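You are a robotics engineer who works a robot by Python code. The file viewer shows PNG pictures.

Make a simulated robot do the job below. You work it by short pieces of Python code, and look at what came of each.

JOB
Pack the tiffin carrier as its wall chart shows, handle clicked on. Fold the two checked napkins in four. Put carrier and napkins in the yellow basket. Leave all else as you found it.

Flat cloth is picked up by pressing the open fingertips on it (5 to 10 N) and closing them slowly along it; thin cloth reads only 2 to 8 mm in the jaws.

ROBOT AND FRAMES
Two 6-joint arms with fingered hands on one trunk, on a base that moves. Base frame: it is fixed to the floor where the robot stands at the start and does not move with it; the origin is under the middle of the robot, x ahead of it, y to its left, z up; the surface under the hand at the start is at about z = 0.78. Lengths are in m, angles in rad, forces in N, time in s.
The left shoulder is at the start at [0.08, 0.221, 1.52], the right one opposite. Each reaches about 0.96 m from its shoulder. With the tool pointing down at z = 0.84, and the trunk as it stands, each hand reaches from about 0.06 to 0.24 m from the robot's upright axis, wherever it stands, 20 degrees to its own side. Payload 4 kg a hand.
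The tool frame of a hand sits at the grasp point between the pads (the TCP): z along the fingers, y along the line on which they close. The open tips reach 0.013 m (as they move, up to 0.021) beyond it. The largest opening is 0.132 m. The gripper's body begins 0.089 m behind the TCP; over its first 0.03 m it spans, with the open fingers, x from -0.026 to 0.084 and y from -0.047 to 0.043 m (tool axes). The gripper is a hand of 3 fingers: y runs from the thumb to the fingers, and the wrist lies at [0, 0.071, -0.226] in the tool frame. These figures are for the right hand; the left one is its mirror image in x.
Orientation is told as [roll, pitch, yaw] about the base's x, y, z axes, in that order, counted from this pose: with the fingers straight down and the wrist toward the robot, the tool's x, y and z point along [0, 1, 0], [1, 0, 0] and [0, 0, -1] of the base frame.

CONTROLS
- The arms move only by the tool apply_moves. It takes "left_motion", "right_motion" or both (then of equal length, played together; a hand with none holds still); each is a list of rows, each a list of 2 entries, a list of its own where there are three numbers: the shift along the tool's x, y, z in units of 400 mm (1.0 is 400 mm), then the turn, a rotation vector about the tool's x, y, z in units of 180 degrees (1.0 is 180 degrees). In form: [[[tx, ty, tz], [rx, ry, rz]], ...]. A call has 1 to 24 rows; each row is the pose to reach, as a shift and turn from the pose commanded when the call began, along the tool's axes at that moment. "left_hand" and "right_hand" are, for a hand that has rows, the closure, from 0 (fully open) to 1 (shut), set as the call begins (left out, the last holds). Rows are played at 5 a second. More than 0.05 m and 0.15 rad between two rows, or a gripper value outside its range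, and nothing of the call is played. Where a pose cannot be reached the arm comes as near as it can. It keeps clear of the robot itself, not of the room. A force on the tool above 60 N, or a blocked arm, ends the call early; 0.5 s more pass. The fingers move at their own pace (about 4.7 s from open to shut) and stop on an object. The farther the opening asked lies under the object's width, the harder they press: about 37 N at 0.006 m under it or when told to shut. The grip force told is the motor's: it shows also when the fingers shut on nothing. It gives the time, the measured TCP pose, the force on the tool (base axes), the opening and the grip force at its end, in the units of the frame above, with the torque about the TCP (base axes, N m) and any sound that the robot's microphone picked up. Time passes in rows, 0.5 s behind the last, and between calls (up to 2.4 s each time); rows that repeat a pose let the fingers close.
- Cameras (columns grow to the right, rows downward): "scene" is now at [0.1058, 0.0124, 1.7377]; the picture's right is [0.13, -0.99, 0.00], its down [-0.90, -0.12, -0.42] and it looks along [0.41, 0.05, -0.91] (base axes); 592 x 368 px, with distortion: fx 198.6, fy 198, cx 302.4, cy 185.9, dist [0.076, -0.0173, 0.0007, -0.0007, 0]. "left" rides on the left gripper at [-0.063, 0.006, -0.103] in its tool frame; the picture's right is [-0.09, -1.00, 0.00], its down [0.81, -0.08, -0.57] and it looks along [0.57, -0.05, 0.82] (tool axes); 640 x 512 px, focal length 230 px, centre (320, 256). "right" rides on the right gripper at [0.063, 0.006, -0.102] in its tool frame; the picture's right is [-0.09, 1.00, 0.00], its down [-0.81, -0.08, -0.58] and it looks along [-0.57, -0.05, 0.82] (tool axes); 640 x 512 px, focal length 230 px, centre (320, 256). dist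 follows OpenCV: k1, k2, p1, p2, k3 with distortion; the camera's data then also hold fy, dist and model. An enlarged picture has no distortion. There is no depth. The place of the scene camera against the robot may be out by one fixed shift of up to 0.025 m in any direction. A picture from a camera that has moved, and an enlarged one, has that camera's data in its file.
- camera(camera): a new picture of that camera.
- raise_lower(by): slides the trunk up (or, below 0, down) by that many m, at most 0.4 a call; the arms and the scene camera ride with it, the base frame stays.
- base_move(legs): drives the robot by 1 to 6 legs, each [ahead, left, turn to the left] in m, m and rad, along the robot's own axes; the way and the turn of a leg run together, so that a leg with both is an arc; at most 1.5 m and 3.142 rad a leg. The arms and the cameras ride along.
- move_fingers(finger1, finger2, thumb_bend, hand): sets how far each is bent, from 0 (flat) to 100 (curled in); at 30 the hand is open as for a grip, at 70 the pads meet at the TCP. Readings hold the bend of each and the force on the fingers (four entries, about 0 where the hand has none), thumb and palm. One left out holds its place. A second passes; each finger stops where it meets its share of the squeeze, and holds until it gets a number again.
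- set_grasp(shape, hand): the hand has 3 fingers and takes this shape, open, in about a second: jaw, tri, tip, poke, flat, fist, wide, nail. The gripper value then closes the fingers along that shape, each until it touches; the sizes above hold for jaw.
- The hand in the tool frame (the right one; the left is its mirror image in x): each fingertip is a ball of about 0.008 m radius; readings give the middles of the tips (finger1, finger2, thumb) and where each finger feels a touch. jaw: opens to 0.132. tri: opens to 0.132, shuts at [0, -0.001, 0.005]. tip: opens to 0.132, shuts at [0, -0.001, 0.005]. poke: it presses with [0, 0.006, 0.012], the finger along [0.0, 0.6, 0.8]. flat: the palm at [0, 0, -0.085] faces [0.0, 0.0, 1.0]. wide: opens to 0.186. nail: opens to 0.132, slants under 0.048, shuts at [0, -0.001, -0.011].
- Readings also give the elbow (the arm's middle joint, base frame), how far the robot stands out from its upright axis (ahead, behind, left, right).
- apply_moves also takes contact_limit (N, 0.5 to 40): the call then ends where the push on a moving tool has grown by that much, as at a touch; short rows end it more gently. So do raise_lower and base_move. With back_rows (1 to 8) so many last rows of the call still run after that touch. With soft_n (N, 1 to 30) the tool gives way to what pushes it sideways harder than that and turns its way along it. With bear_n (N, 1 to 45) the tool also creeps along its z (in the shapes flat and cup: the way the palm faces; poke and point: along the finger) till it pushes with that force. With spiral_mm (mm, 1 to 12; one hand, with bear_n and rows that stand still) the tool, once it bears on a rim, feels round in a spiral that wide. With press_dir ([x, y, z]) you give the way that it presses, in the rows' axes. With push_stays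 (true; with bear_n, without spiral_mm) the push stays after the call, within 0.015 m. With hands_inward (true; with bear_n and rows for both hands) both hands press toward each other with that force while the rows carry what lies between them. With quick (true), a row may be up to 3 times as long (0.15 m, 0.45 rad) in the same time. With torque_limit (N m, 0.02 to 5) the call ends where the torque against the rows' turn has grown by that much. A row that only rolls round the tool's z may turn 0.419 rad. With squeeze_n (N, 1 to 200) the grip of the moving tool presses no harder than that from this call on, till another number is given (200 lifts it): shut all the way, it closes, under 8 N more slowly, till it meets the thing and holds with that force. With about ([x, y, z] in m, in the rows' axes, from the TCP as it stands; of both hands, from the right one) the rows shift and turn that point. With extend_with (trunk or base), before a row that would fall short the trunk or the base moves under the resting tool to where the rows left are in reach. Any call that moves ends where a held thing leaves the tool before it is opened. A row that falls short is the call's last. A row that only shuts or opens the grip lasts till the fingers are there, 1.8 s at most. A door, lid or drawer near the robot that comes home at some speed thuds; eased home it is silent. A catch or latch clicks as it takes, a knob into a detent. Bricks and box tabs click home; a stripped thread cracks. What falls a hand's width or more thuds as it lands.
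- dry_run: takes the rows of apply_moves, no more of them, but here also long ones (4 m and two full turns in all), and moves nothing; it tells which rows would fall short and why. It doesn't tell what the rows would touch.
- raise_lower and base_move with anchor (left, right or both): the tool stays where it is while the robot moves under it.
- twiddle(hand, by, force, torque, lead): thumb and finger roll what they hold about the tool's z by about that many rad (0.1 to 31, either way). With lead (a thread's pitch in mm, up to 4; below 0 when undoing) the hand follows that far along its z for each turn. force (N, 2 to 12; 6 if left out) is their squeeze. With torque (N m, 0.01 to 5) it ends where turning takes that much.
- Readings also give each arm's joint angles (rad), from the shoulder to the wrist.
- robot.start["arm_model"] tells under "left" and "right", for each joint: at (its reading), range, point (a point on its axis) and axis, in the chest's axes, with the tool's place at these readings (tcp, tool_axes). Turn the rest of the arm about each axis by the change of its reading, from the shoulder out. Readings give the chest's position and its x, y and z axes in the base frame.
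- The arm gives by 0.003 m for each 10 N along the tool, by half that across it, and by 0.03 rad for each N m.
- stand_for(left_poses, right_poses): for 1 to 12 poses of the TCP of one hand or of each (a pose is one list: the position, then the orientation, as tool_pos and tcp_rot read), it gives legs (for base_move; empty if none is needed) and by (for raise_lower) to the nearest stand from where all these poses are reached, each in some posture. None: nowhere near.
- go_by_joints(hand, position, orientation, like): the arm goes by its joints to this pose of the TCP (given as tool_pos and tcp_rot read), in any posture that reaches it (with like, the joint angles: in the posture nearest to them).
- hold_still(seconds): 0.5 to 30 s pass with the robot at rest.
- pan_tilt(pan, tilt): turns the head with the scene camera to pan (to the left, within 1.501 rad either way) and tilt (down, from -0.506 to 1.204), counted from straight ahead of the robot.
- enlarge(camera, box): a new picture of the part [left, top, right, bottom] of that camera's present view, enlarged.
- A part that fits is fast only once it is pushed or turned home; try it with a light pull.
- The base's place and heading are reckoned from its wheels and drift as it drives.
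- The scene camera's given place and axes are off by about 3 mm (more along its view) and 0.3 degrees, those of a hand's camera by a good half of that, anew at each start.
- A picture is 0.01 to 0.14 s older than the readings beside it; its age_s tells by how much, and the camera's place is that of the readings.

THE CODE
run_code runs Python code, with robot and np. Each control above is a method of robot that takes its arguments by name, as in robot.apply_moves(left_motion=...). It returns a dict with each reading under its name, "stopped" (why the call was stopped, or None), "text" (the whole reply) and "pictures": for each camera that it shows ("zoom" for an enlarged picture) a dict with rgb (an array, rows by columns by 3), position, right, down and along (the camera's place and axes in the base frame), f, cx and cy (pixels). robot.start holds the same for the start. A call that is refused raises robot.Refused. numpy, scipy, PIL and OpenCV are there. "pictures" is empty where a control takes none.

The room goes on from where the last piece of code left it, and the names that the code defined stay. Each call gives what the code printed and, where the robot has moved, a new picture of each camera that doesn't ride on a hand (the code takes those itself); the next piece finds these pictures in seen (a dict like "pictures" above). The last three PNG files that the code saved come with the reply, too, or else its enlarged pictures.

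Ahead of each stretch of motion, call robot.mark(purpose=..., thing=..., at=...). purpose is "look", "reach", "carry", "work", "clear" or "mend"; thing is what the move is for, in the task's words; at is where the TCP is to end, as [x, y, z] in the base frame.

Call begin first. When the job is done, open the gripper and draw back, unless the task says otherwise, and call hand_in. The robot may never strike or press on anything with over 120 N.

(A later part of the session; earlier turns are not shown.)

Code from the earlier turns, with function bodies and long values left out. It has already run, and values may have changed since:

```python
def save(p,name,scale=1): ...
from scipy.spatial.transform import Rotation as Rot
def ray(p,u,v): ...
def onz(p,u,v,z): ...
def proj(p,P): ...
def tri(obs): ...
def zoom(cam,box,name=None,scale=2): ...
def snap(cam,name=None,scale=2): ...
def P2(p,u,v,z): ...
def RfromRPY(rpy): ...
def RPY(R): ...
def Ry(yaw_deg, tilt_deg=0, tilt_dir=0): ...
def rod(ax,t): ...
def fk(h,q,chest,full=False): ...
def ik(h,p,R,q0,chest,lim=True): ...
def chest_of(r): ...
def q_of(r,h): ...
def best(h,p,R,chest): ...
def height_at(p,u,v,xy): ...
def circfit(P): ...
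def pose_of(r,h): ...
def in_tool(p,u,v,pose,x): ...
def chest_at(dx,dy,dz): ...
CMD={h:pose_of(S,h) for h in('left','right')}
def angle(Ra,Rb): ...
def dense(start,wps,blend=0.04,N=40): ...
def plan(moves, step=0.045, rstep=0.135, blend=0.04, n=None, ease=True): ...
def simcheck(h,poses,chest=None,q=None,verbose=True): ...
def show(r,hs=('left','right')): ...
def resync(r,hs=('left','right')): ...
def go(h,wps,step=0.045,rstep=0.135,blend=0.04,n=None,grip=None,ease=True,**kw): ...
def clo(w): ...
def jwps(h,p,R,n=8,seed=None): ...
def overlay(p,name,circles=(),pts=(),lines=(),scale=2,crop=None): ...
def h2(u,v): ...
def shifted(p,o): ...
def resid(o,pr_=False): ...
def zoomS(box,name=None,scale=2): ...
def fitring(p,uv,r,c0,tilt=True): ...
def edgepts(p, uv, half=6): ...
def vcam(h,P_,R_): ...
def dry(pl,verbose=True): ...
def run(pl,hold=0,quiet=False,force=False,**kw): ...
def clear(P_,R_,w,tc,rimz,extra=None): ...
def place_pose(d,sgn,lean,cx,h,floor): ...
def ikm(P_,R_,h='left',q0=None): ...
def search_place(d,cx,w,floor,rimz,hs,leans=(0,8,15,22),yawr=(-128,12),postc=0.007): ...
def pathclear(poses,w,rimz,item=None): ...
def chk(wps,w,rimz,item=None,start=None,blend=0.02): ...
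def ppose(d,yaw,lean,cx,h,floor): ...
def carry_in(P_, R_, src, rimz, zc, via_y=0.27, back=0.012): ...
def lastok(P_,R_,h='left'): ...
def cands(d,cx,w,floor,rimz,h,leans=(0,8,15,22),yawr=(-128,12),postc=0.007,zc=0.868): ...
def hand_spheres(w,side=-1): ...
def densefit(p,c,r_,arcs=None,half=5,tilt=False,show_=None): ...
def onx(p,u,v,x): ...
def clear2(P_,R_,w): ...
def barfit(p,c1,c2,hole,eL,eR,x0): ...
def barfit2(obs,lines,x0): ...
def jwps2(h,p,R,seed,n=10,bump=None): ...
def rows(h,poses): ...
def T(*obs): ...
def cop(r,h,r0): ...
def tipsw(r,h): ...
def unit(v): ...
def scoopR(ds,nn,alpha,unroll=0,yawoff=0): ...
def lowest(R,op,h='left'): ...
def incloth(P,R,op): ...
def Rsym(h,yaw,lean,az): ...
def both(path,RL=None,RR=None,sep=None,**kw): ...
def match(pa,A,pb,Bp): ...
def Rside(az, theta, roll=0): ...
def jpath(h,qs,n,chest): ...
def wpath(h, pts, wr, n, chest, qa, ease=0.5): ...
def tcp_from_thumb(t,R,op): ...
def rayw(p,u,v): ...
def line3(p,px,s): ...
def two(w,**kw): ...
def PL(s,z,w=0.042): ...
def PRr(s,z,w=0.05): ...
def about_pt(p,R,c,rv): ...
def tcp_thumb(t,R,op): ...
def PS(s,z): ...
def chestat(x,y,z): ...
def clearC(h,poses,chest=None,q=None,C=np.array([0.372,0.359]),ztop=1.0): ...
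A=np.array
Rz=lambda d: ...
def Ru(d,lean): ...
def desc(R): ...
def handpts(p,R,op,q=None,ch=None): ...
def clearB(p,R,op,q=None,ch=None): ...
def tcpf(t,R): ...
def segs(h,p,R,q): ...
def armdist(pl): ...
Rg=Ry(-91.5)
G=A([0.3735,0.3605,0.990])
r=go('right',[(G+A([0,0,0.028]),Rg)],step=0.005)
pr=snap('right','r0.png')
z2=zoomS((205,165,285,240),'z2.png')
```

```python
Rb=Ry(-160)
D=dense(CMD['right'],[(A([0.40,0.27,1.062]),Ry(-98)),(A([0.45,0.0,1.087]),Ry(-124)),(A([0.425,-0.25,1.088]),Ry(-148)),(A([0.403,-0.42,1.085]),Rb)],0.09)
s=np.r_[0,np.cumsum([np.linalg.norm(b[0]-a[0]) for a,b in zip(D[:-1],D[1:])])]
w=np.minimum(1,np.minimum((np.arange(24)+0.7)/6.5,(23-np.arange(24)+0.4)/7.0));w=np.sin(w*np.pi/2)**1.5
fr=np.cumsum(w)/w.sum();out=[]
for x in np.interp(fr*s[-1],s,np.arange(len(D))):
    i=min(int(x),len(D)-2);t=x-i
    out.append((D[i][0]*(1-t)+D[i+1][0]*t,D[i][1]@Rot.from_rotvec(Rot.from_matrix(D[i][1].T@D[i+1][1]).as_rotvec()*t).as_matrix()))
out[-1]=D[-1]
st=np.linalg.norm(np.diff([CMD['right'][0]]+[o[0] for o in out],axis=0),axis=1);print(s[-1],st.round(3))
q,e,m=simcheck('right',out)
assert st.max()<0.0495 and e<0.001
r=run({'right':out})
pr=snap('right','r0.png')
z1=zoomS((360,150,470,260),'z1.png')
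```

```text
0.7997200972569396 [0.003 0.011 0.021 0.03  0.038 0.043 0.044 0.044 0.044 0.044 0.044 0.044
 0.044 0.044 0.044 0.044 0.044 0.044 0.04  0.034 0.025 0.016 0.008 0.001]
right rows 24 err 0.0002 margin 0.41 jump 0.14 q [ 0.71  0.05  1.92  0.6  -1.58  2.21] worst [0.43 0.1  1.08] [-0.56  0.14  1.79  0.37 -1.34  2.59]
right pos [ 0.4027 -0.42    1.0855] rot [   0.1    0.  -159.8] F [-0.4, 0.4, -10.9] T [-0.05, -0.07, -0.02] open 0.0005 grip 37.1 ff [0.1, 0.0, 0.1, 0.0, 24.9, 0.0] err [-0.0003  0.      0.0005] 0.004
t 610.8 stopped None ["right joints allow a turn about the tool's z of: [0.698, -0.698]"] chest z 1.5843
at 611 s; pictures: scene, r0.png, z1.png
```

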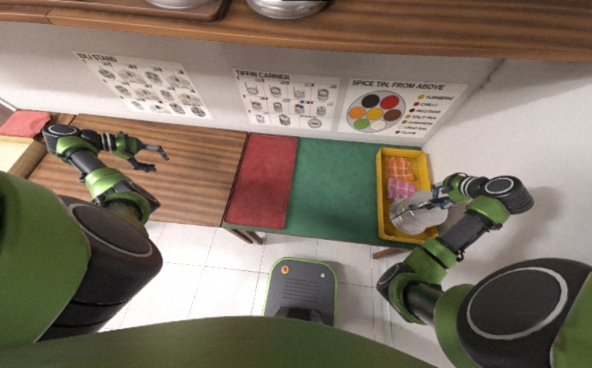

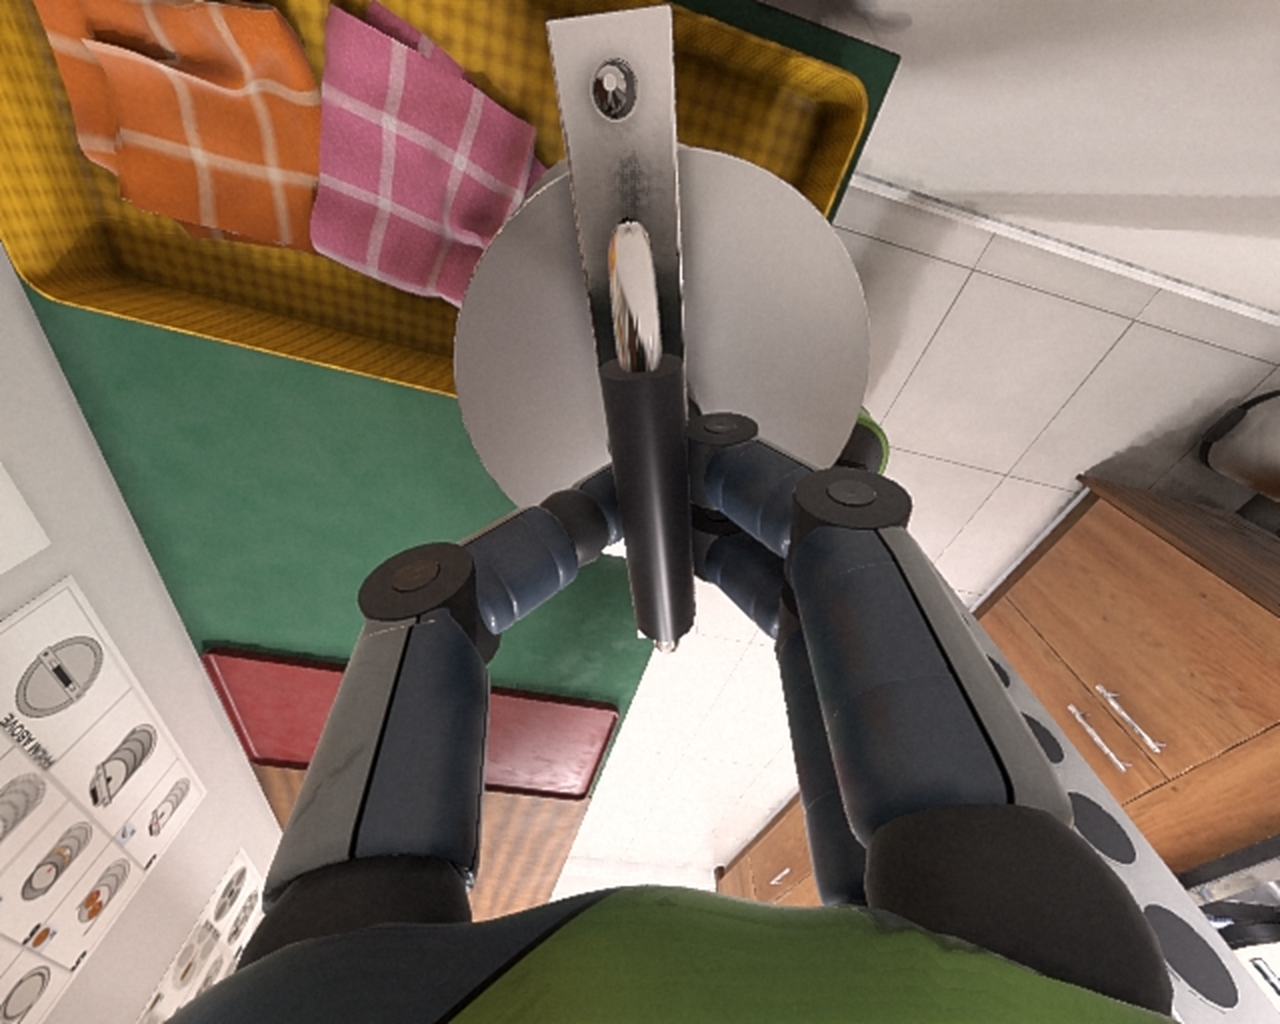

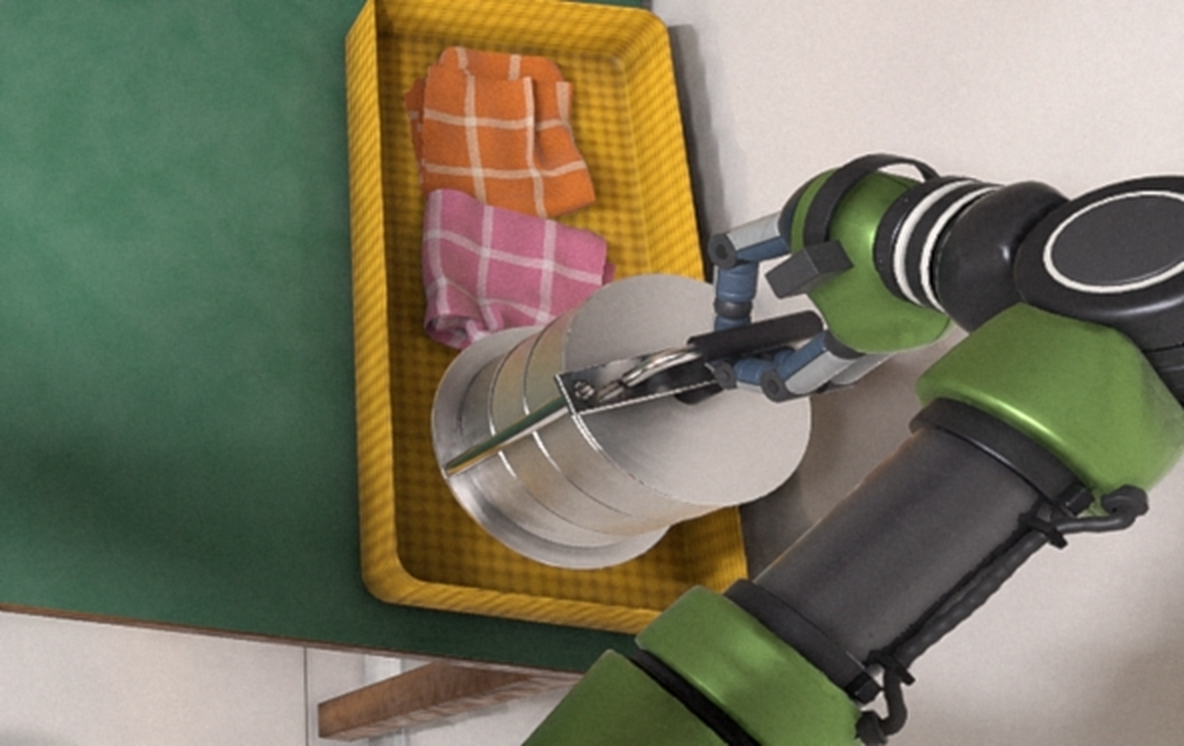

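```python
from scipy.optimize import least_squares
pts=[(432,420),(440,462),(458,500),(490,537),(530,558),(580,569),(625,563),(660,540),(437,388),(455,358),(490,334)]
for z in (0.876,0.881,0.886):
    X=A([P2(z1,u,v,z) for u,v in pts])
    f=least_squares(lambda c:np.linalg.norm(X[:,:2]-c[:2],axis=1)-c[2],[0.4,-0.42,0.085]);print(z,f.x.round(4),np.abs(f.fun).max().round(4))
for n,u,v,z in [('rim near',430,583,0.852),('rim near',600,604,0.852),('rim left',395,500,0.852),('rim left',388,300,0.852)]:
    print(n,P2(z1,u,v,z).round(4))
```

```text
0.876 [ 0.4086 -0.4254  0.0864] 0.0018
0.881 [ 0.4068 -0.4229  0.0859] 0.0018
0.886 [ 0.405  -0.4204  0.0855] 0.0018
rim near [ 0.3062 -0.3424  0.852 ]
rim near [ 0.3069 -0.4558  0.852 ]
rim left [ 0.3612 -0.321   0.852 ]
rim left [ 0.5135 -0.3214  0.852 ]
at 611 s; pictures: none, as the robot has not moved
```

```python
Pb=A([0.400,-0.419,0.0])
r=go('right',[(Pb+A([0,0,1.07]),Rb),(Pb+A([0,0,1.002]),Rb)],step=0.012,blend=0.01,contact_limit=5.0)
pr=snap('right','r0.png')
z1=zoomS((370,170,450,250),'z1.png')
```

```text
right pos [ 0.3995 -0.4186  1.0025] rot [   0.1    0.  -159.8] F [-0.6, 0.4, -10.5] T [-0.07, -0.07, 0.0] open 0.0003 grip 36.9 ff [0.0, 0.0, 0.0, 0.0, 25.2, 0.0] err [-0.0005  0.0004  0.0005] 0.004
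t 614.8 stopped None ["right joints allow a turn about the tool's z of: [0.698, -1.047]"] chest z 1.5843
at 615 s; pictures: scene, r0.png, z1.png
```

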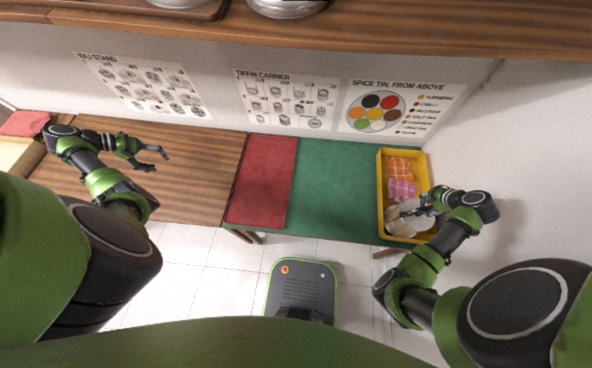

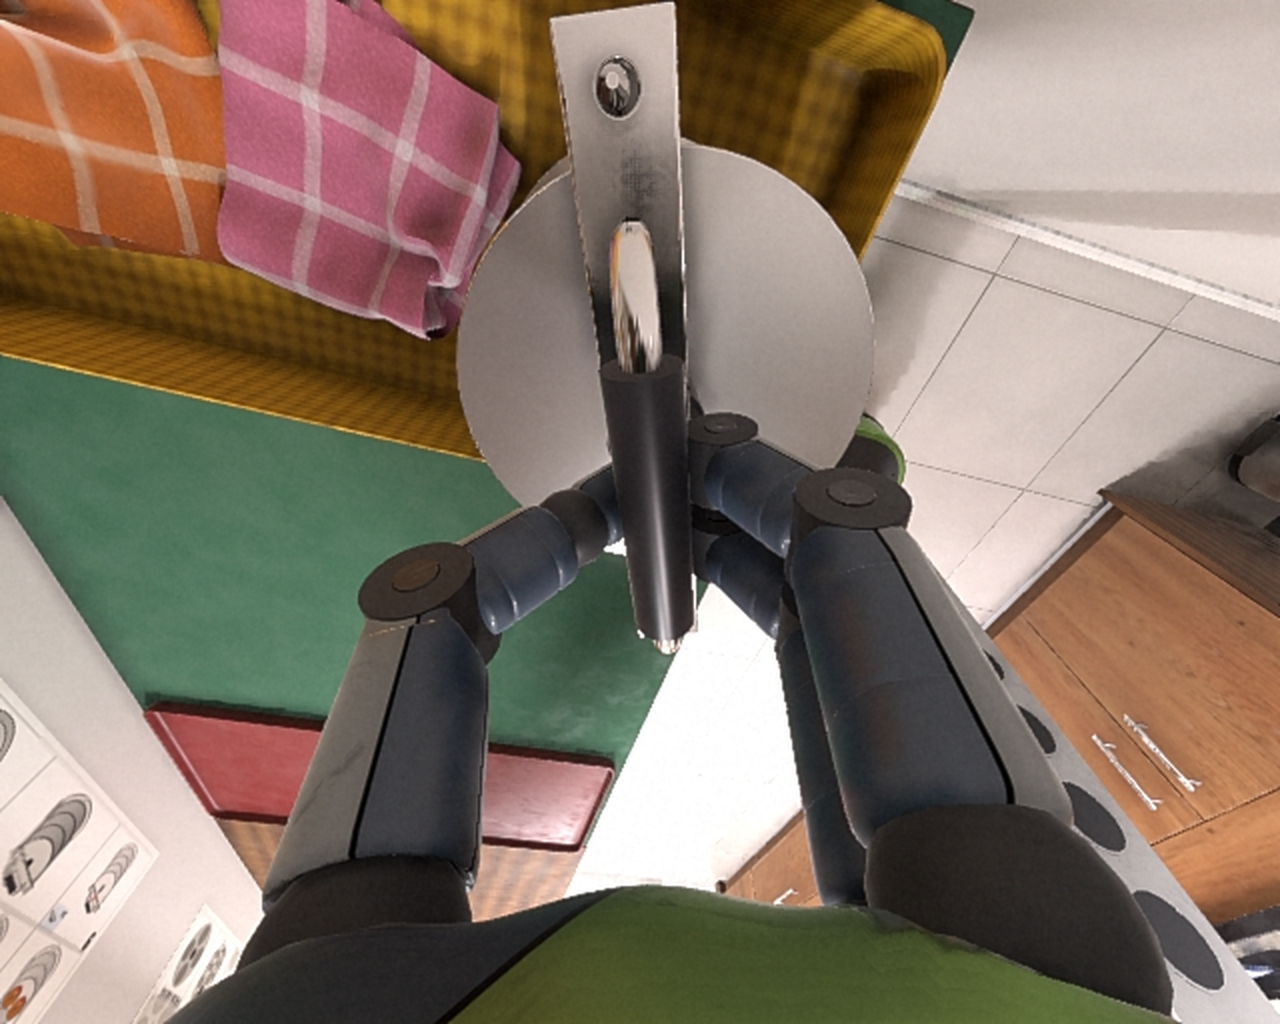

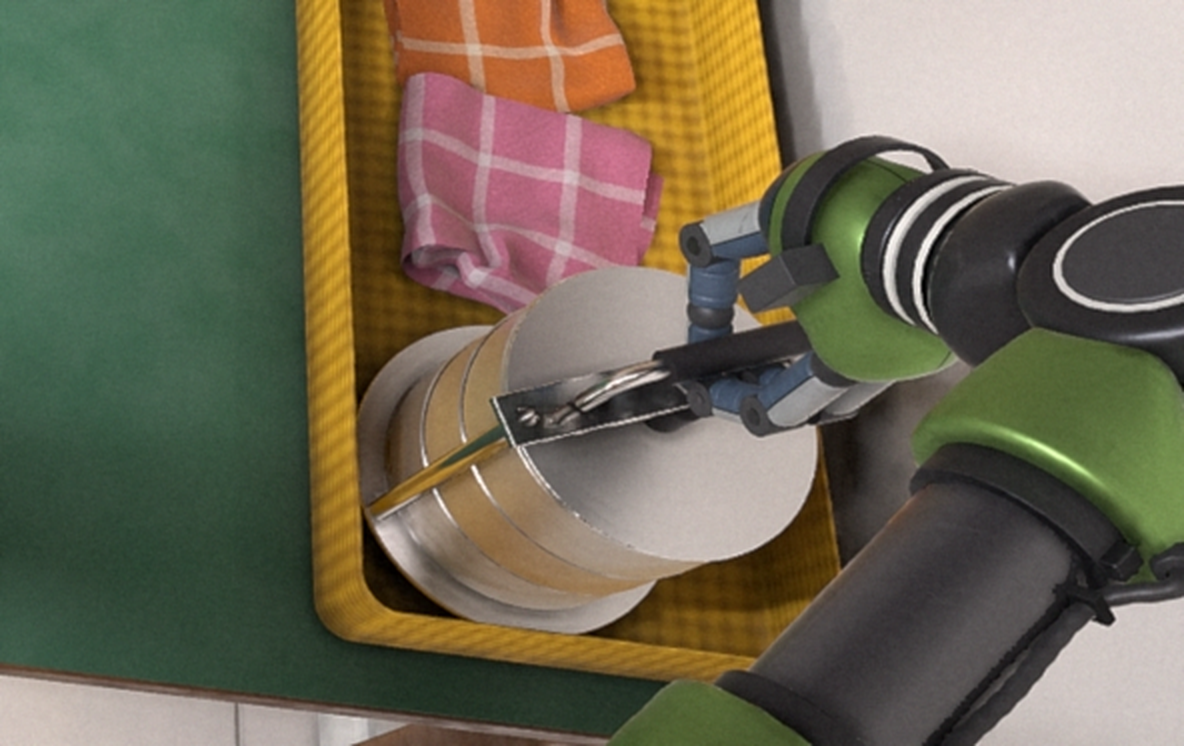

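```python
r=go('right',[(Pb+A([0,0,0.983]),Rb)],step=0.0025,contact_limit=10.0)
pr=snap('right','r0.png')
z1=zoomS((370,170,450,250),'z1.png')
```

```text
right pos [ 0.3995 -0.4186  0.9851] rot [   0.2    0.  -159.8] F [-0.3, -0.2, -6.9] T [0.0, -0.03, 0.03] open 0.0003 grip 36.5 ff [0.0, 0.0, 0.1, 0.1, 0.1, 0.0] err [-0.0005  0.0004  0.0021] 0.005
t 616.9 stopped None ["right joints allow a turn about the tool's z of: [0.698, -1.047]"] chest z 1.5843
at 617 s; pictures: scene, r0.png, z1.png
```

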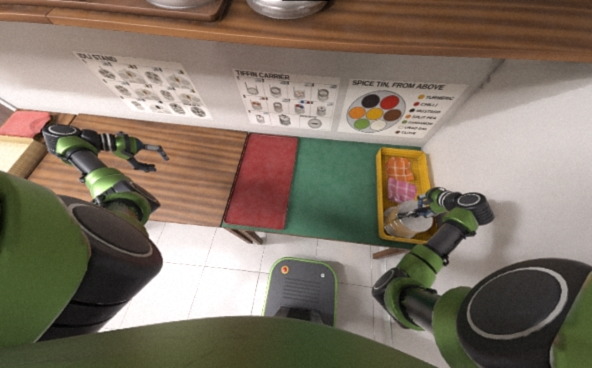

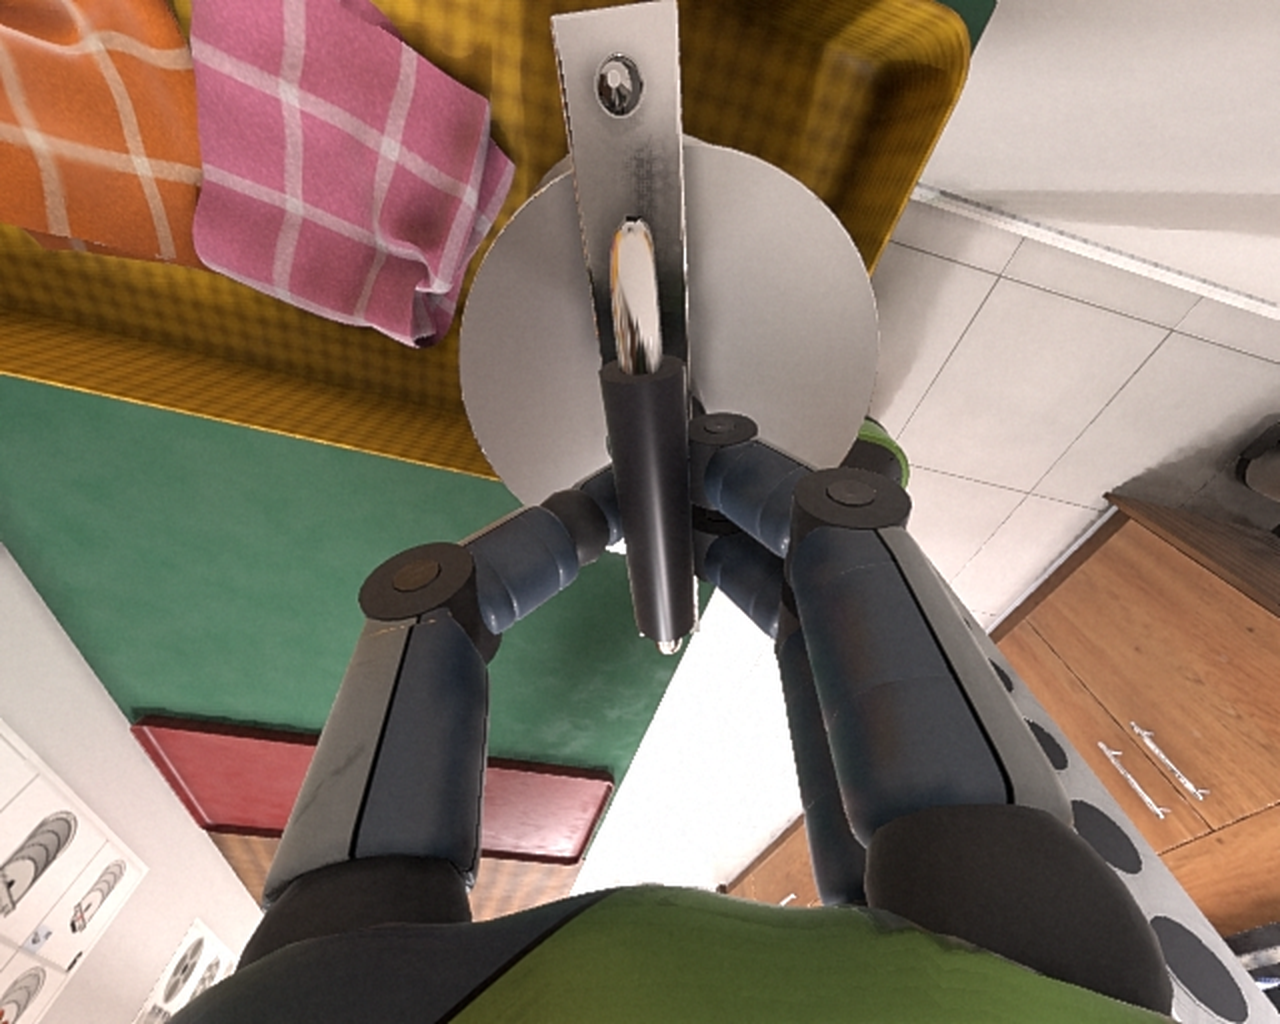

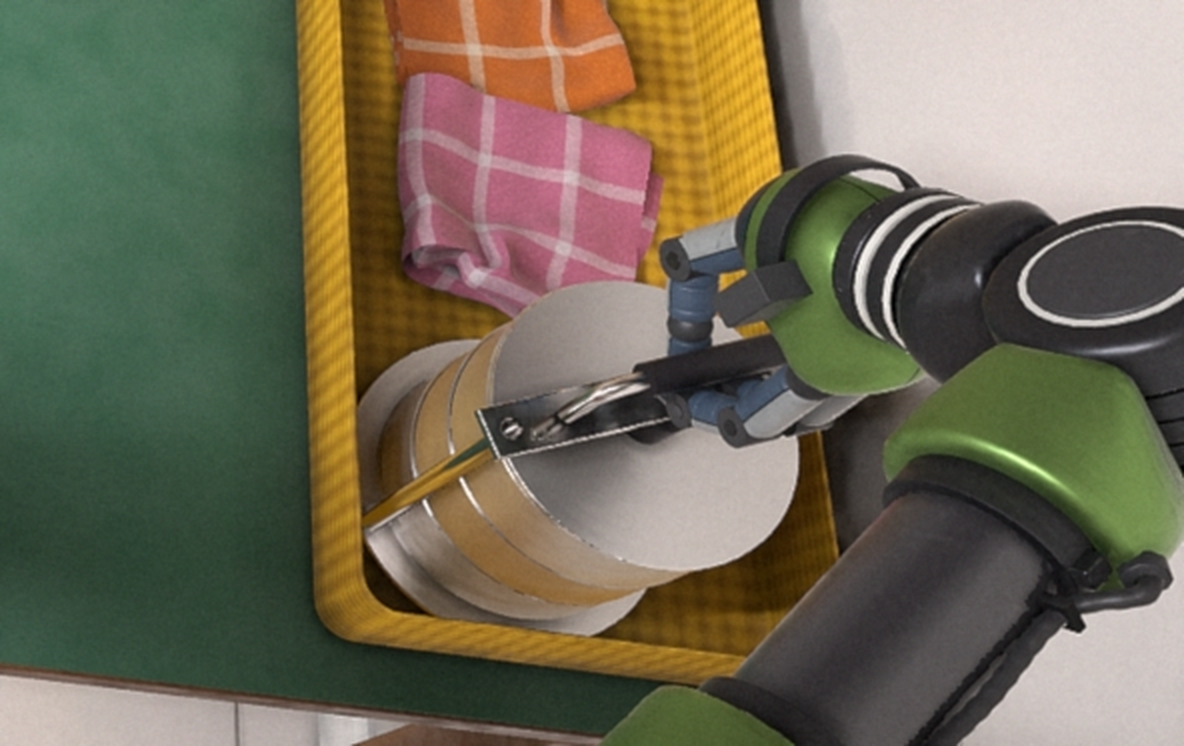

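```python
r=go('right',[(Pb+A([0,0,0.981]),Rb)],step=0.002)
robot.mark(purpose='clear',thing='tiffin carrier',at=[0.40,-0.20,1.12])
r=run({'right':[CMD['right']]*3},right_hand=float(clo(0.06)))
pr=snap('right','r0.png')
z1=zoomS((370,170,450,250),'z1.png')
```

```text
right pos [ 0.3995 -0.4185  0.9839] rot [   0.2    0.  -159.8] F [0.7, 0.0, -3.9] T [-0.04, -0.05, 0.0] open 0.0 grip 36.8 ff [0.0, 0.0, 0.1, 0.0, 0.0, 0.0] err [-0.0005  0.0005  0.0029] 0.005
t 617.3 stopped None ["right joints allow a turn about the tool's z of: [0.698, -1.047]"] chest z 1.5844
right pos [ 0.3991 -0.4188  0.9832] rot [   0.2   -0.1 -159.8] F [-0.2, 0.2, 0.1] T [-0.04, -0.01, 0.0] open 0.0608 grip 0.1 ff [0.0, 0.0, 0.0, 0.0, 0.0, 0.0] err [-0.0009  0.0002  0.0022] 0.005
t 620.6 stopped None ["right joints allow a turn about the tool's z of: [0.698, -1.047]"] chest z 1.5843
at 621 s; pictures: scene, r0.png, z1.png
```

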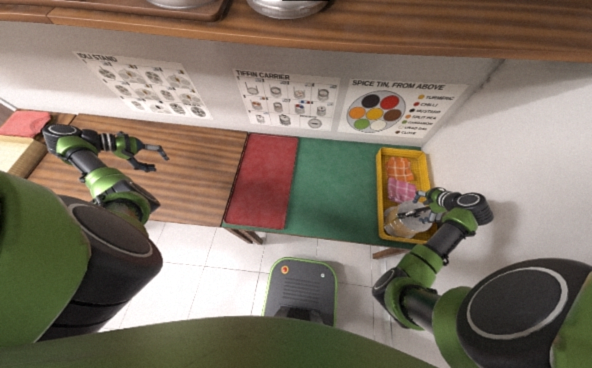

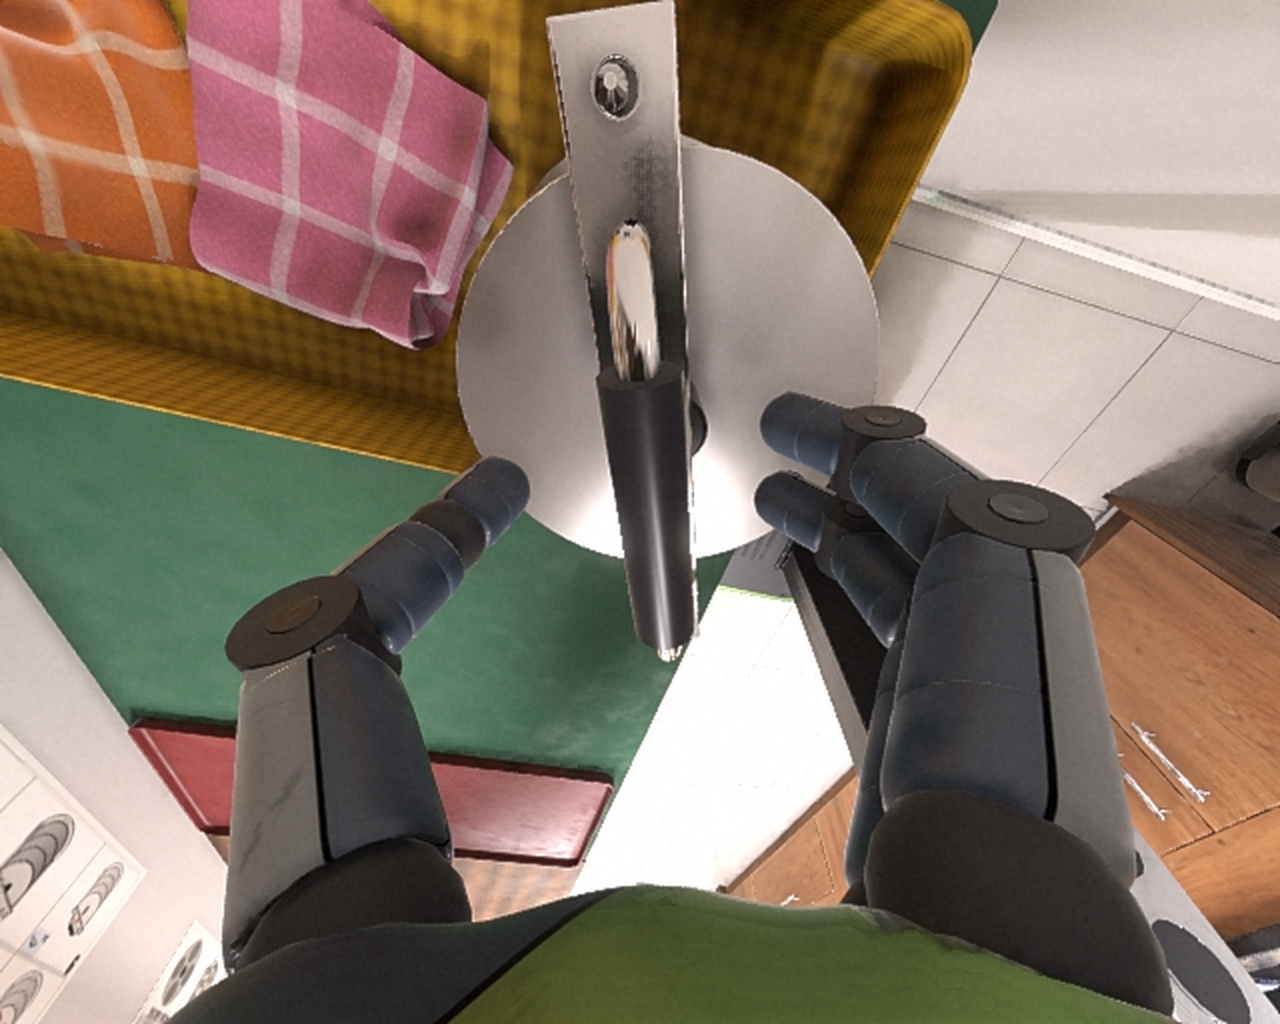

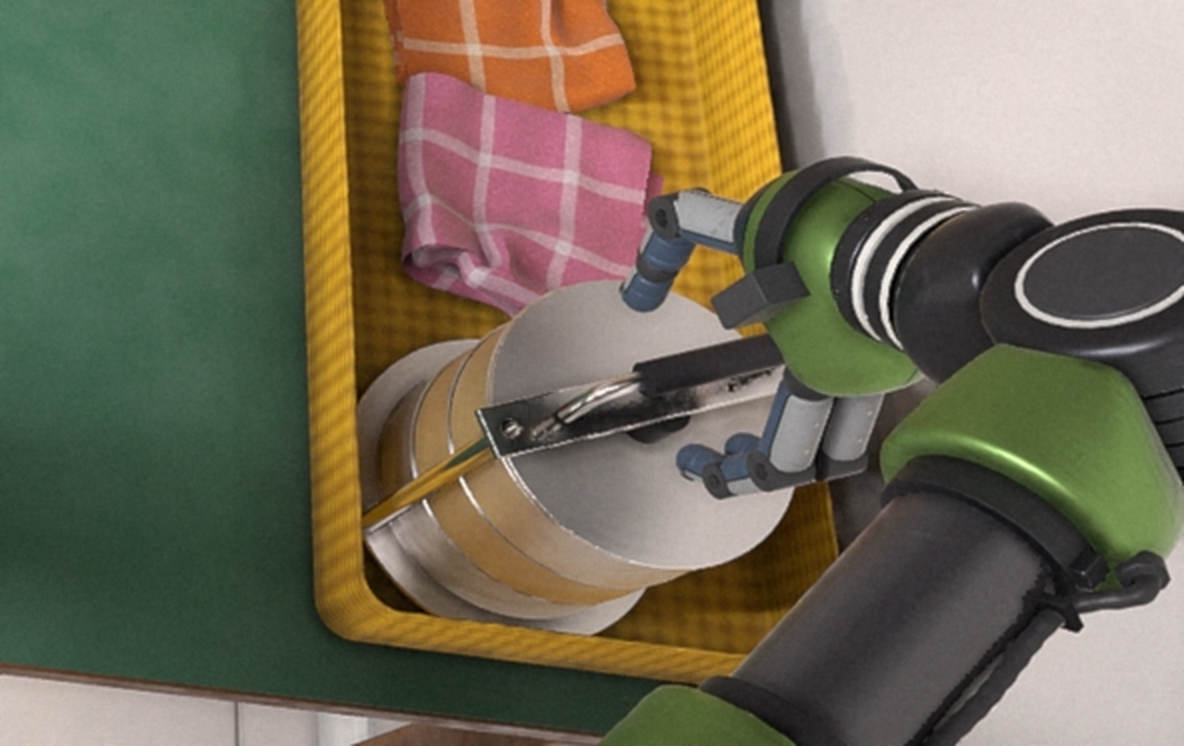

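```python
robot.mark(purpose='clear',thing='tiffin carrier',at=[0.47,-0.08,1.08])
pl=plan({'right':[(Pb+A([0,0,1.07]),Rb),(A([0.47,-0.08,1.08]),Ry(-135))]},step=0.035,blend=0.035)
simcheck('right',pl['right'])
print([p.round(3).tolist() for p,_ in pl['right'][:5]])
r=run(pl,right_hand=0.0)
z1=zoomS((365,140,465,255),'z1.png')
z2=zoomS((378,148,428,212),'z2.png')
s=snap('scene','s0.png')
```

```text
right rows 14 err 0.0000 margin 0.44 jump 0.09 q [-0.17  0.04  1.92  0.39 -1.37  2.57] worst [ 0.47 -0.08  1.08] [-0.17  0.04  1.92  0.39 -1.37  2.57]
[[0.4, -0.419, 1.001], [0.4, -0.419, 1.033], [0.402, -0.409, 1.063], [0.408, -0.379, 1.071], [0.415, -0.347, 1.072]]
right pos [ 0.4678 -0.0802  1.0805] rot [   0.     0.3 -135. ] F [-0.4, -0.1, 0.0] T [0.03, -0.07, 0.01] open 0.1321 grip 0.0 ff [0.1, 0.0, 0.1, 0.0, 0.1, 0.0] err [-0.0022 -0.0002  0.0005] 0.005
t 624.0 stopped None ["right joints allow a turn about the tool's z of: [0.349, -1.047]"] chest z 1.5843
at 624 s; pictures: scene, z1.png, z2.png, s0.png
```

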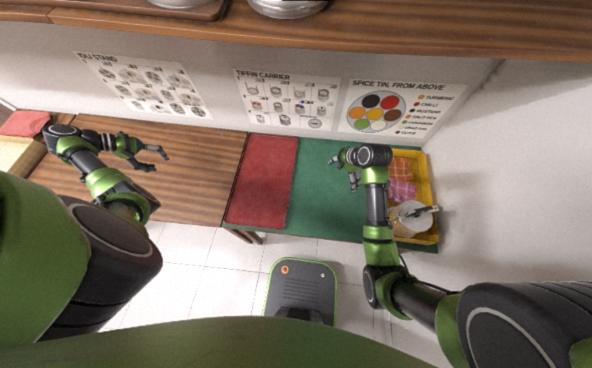

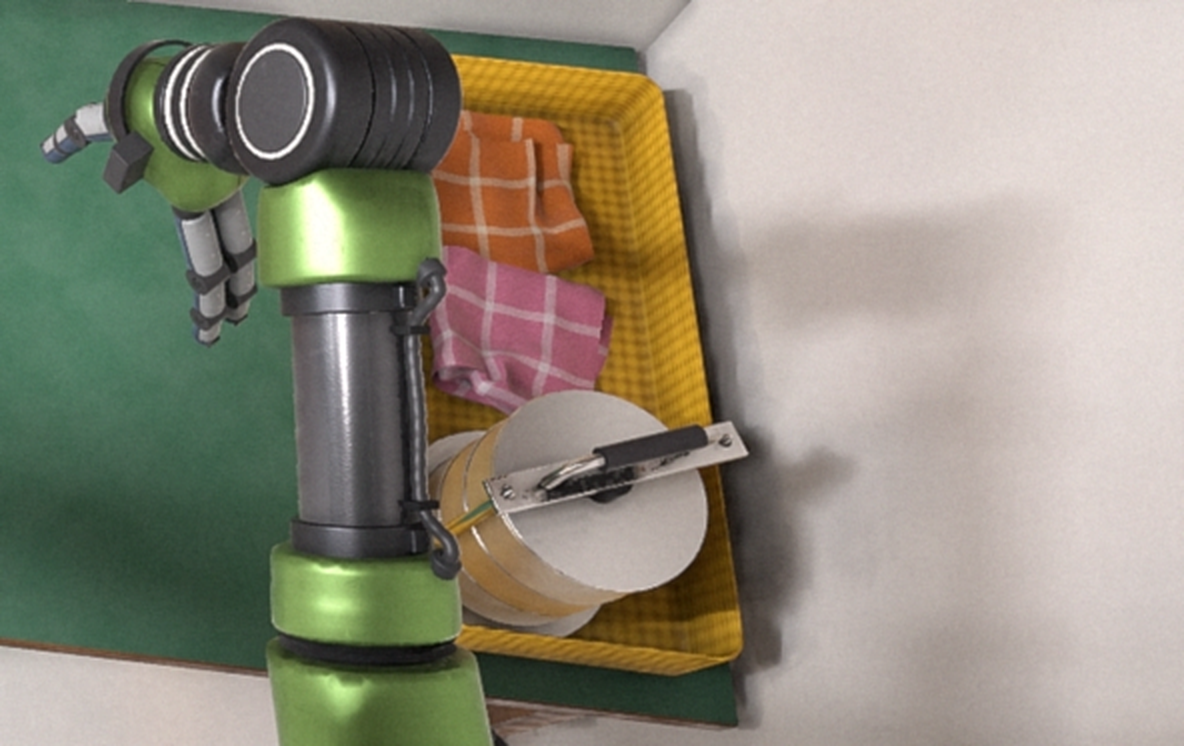

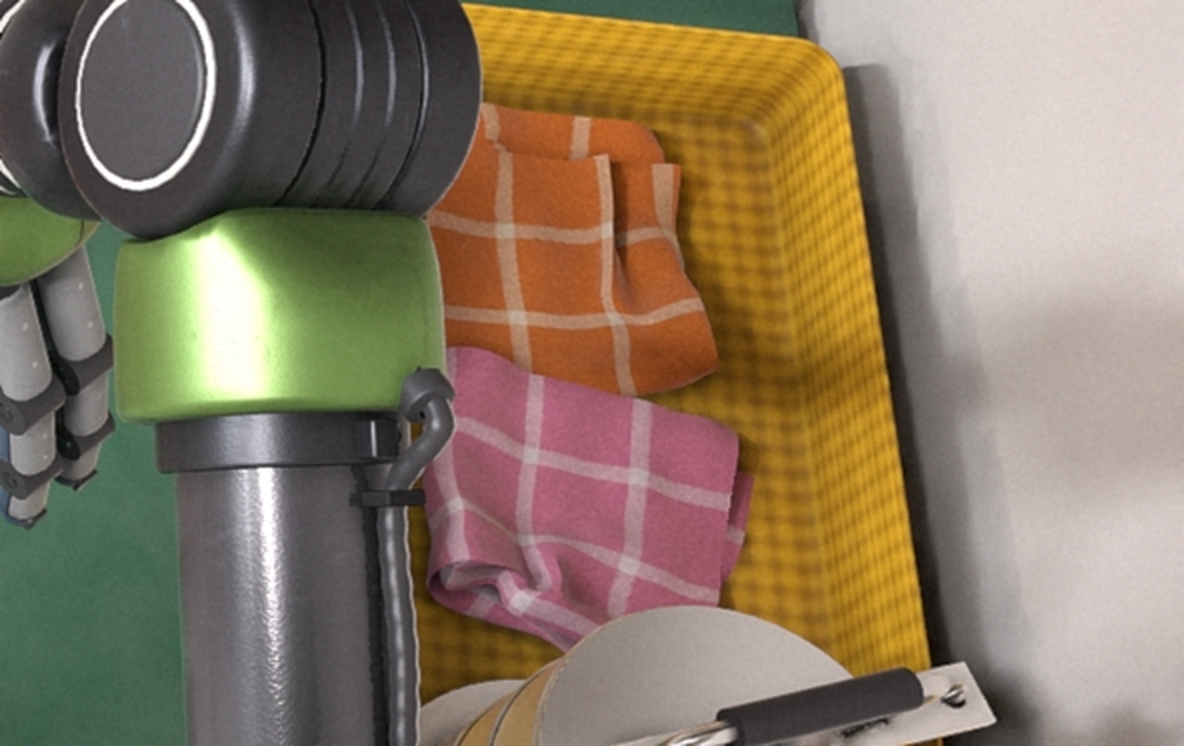

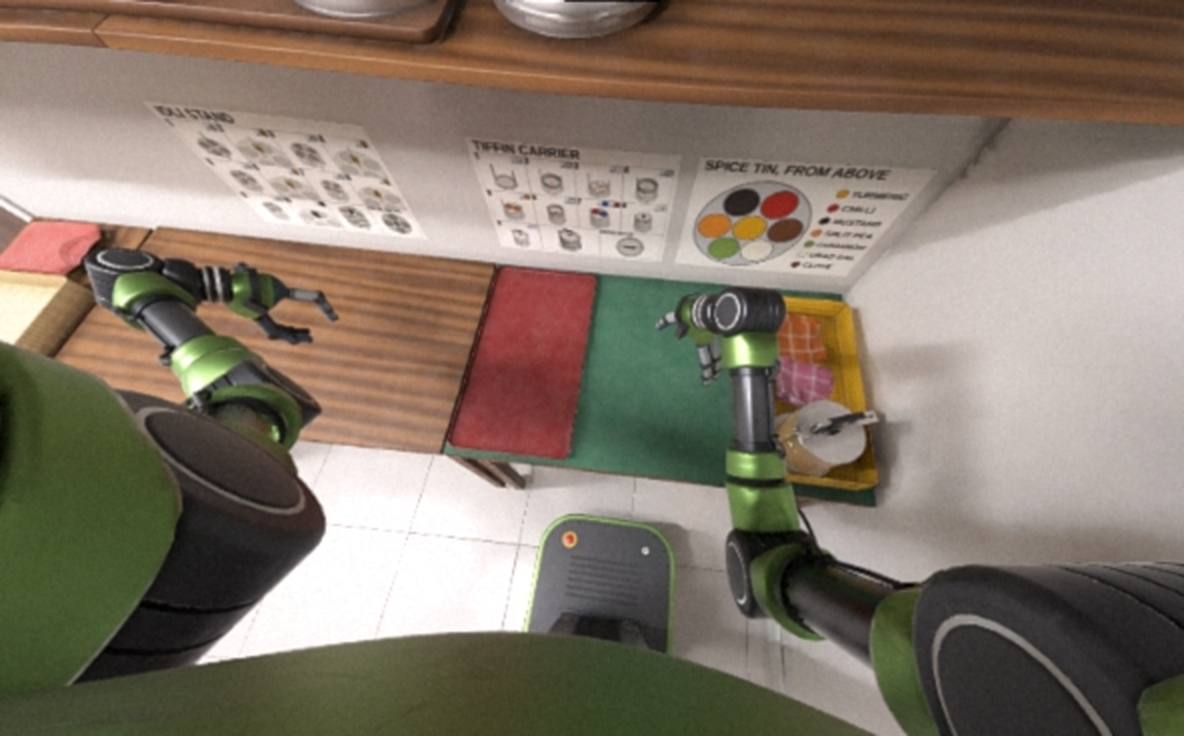

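```python
zc=zoomS((228,62,345,138),'zc.png')
pr=snap('right','r0.png')
zo=zoomS((388,152,420,184),'zo.png')
```

```text
at 624 s; pictures: zc.png, r0.png, zo.png
```

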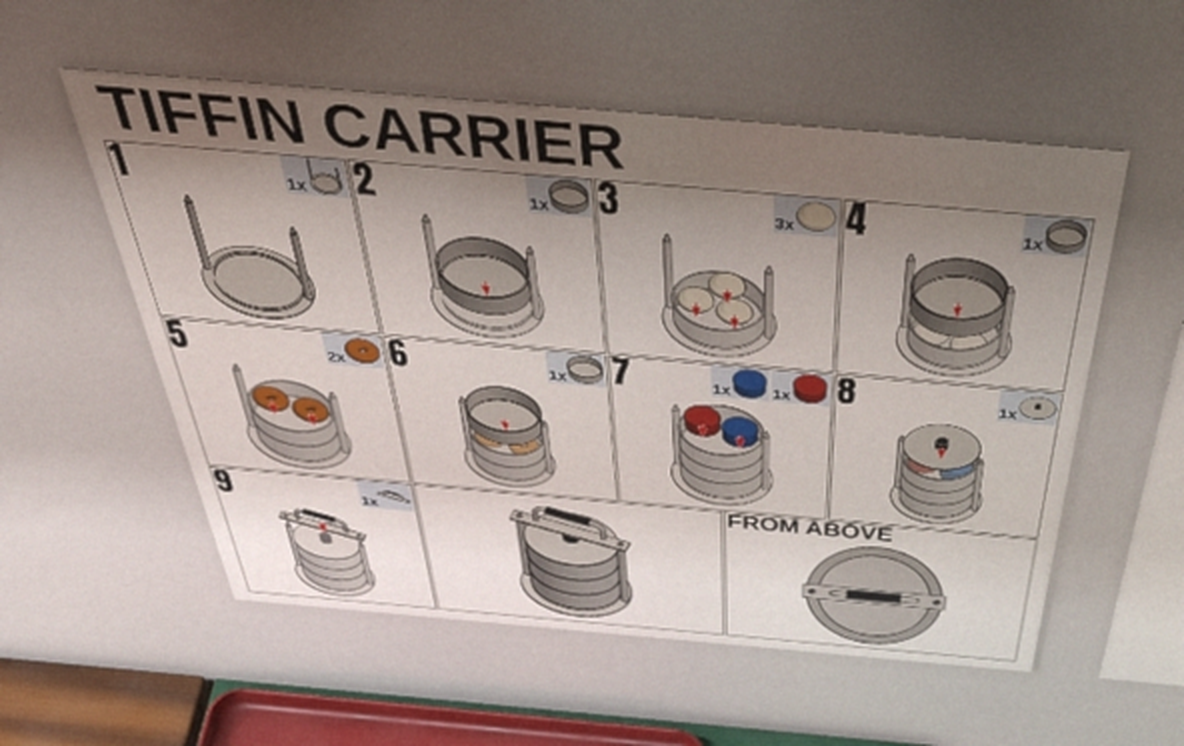

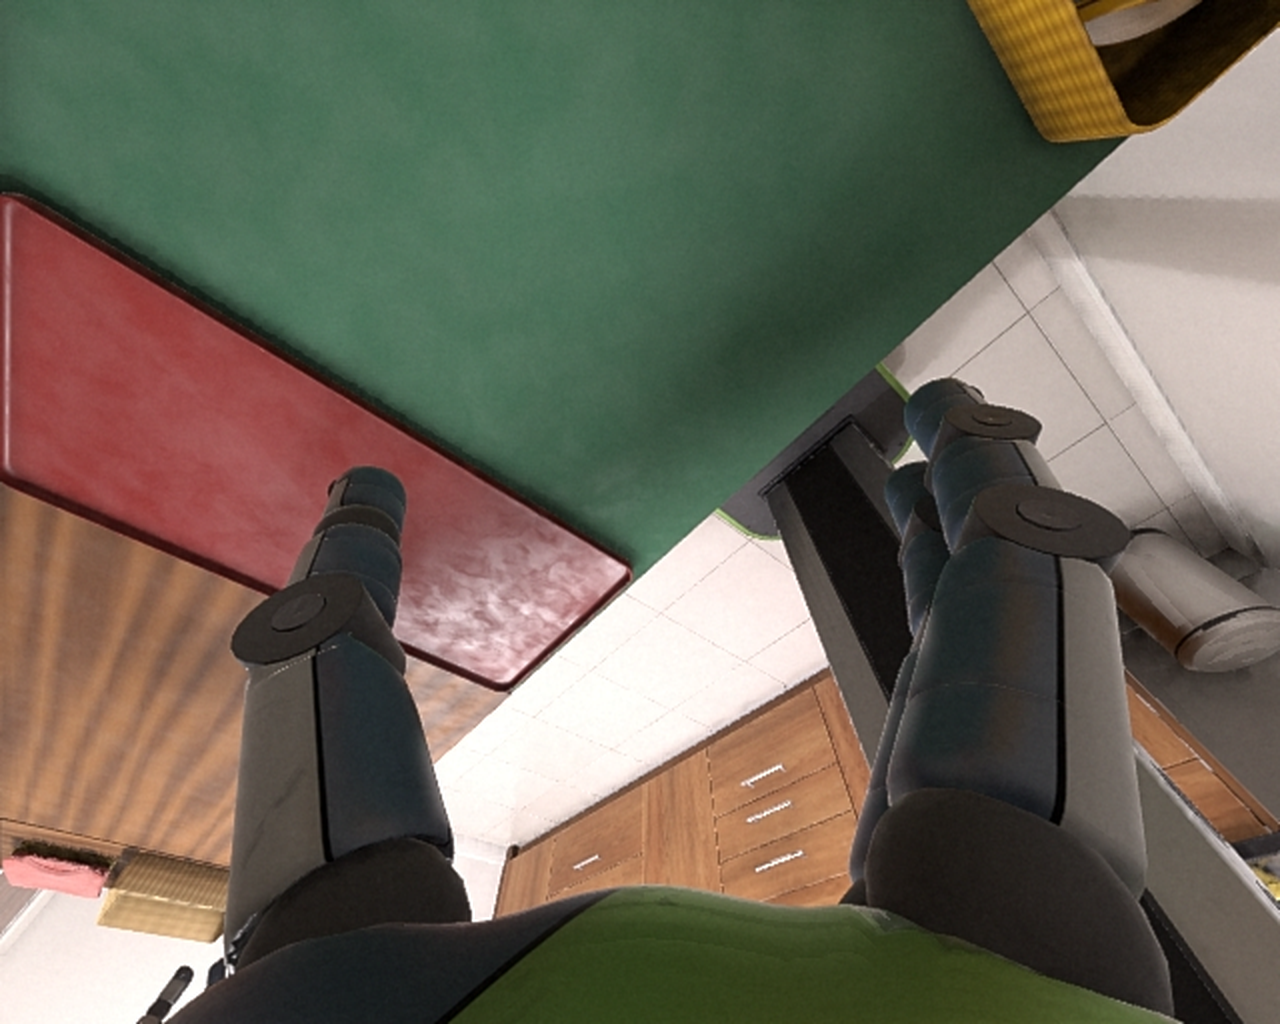

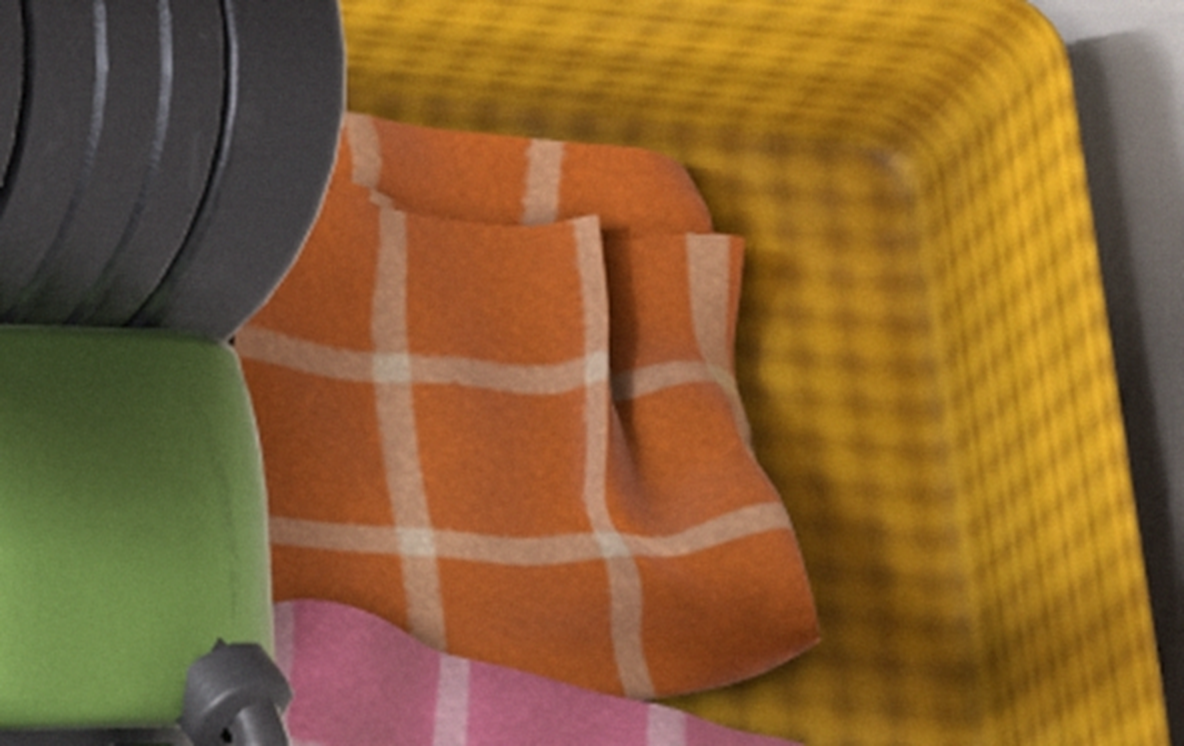

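```python
robot.mark(purpose='clear',thing='empty left hand',at=[float(x) for x in CMD['left'][0]])
r=run({'left':[CMD['left']]*2},left_hand=0.0)
z1=zoomS((365,140,465,255),'z1.png')
for n,u,v,z in [('postL',505,491,0.957),('postR',726,440,0.957)]:
    print(n,P2(z1,u,v,z).round(4))
```

```text
left pos [0.4296 0.6591 1.0808] rot [  5.2  14.2 130.6] F [0.3, 0.9, -0.1] T [-0.13, 0.02, -0.03] open 0.1308 grip 0.0 ff [0.0, 0.0, 0.1, 0.0, 0.0, 0.1] err [-0.0004 -0.0009  0.0008] 0.002
t 625.4 stopped None ["left joints allow a turn about the tool's z of: [0.175, -1.571]"] chest z 1.5843
postL [ 0.373  -0.3495  0.957 ]
postR [ 0.4283 -0.4993  0.957 ]
at 625 s; pictures: scene, z1.png
```

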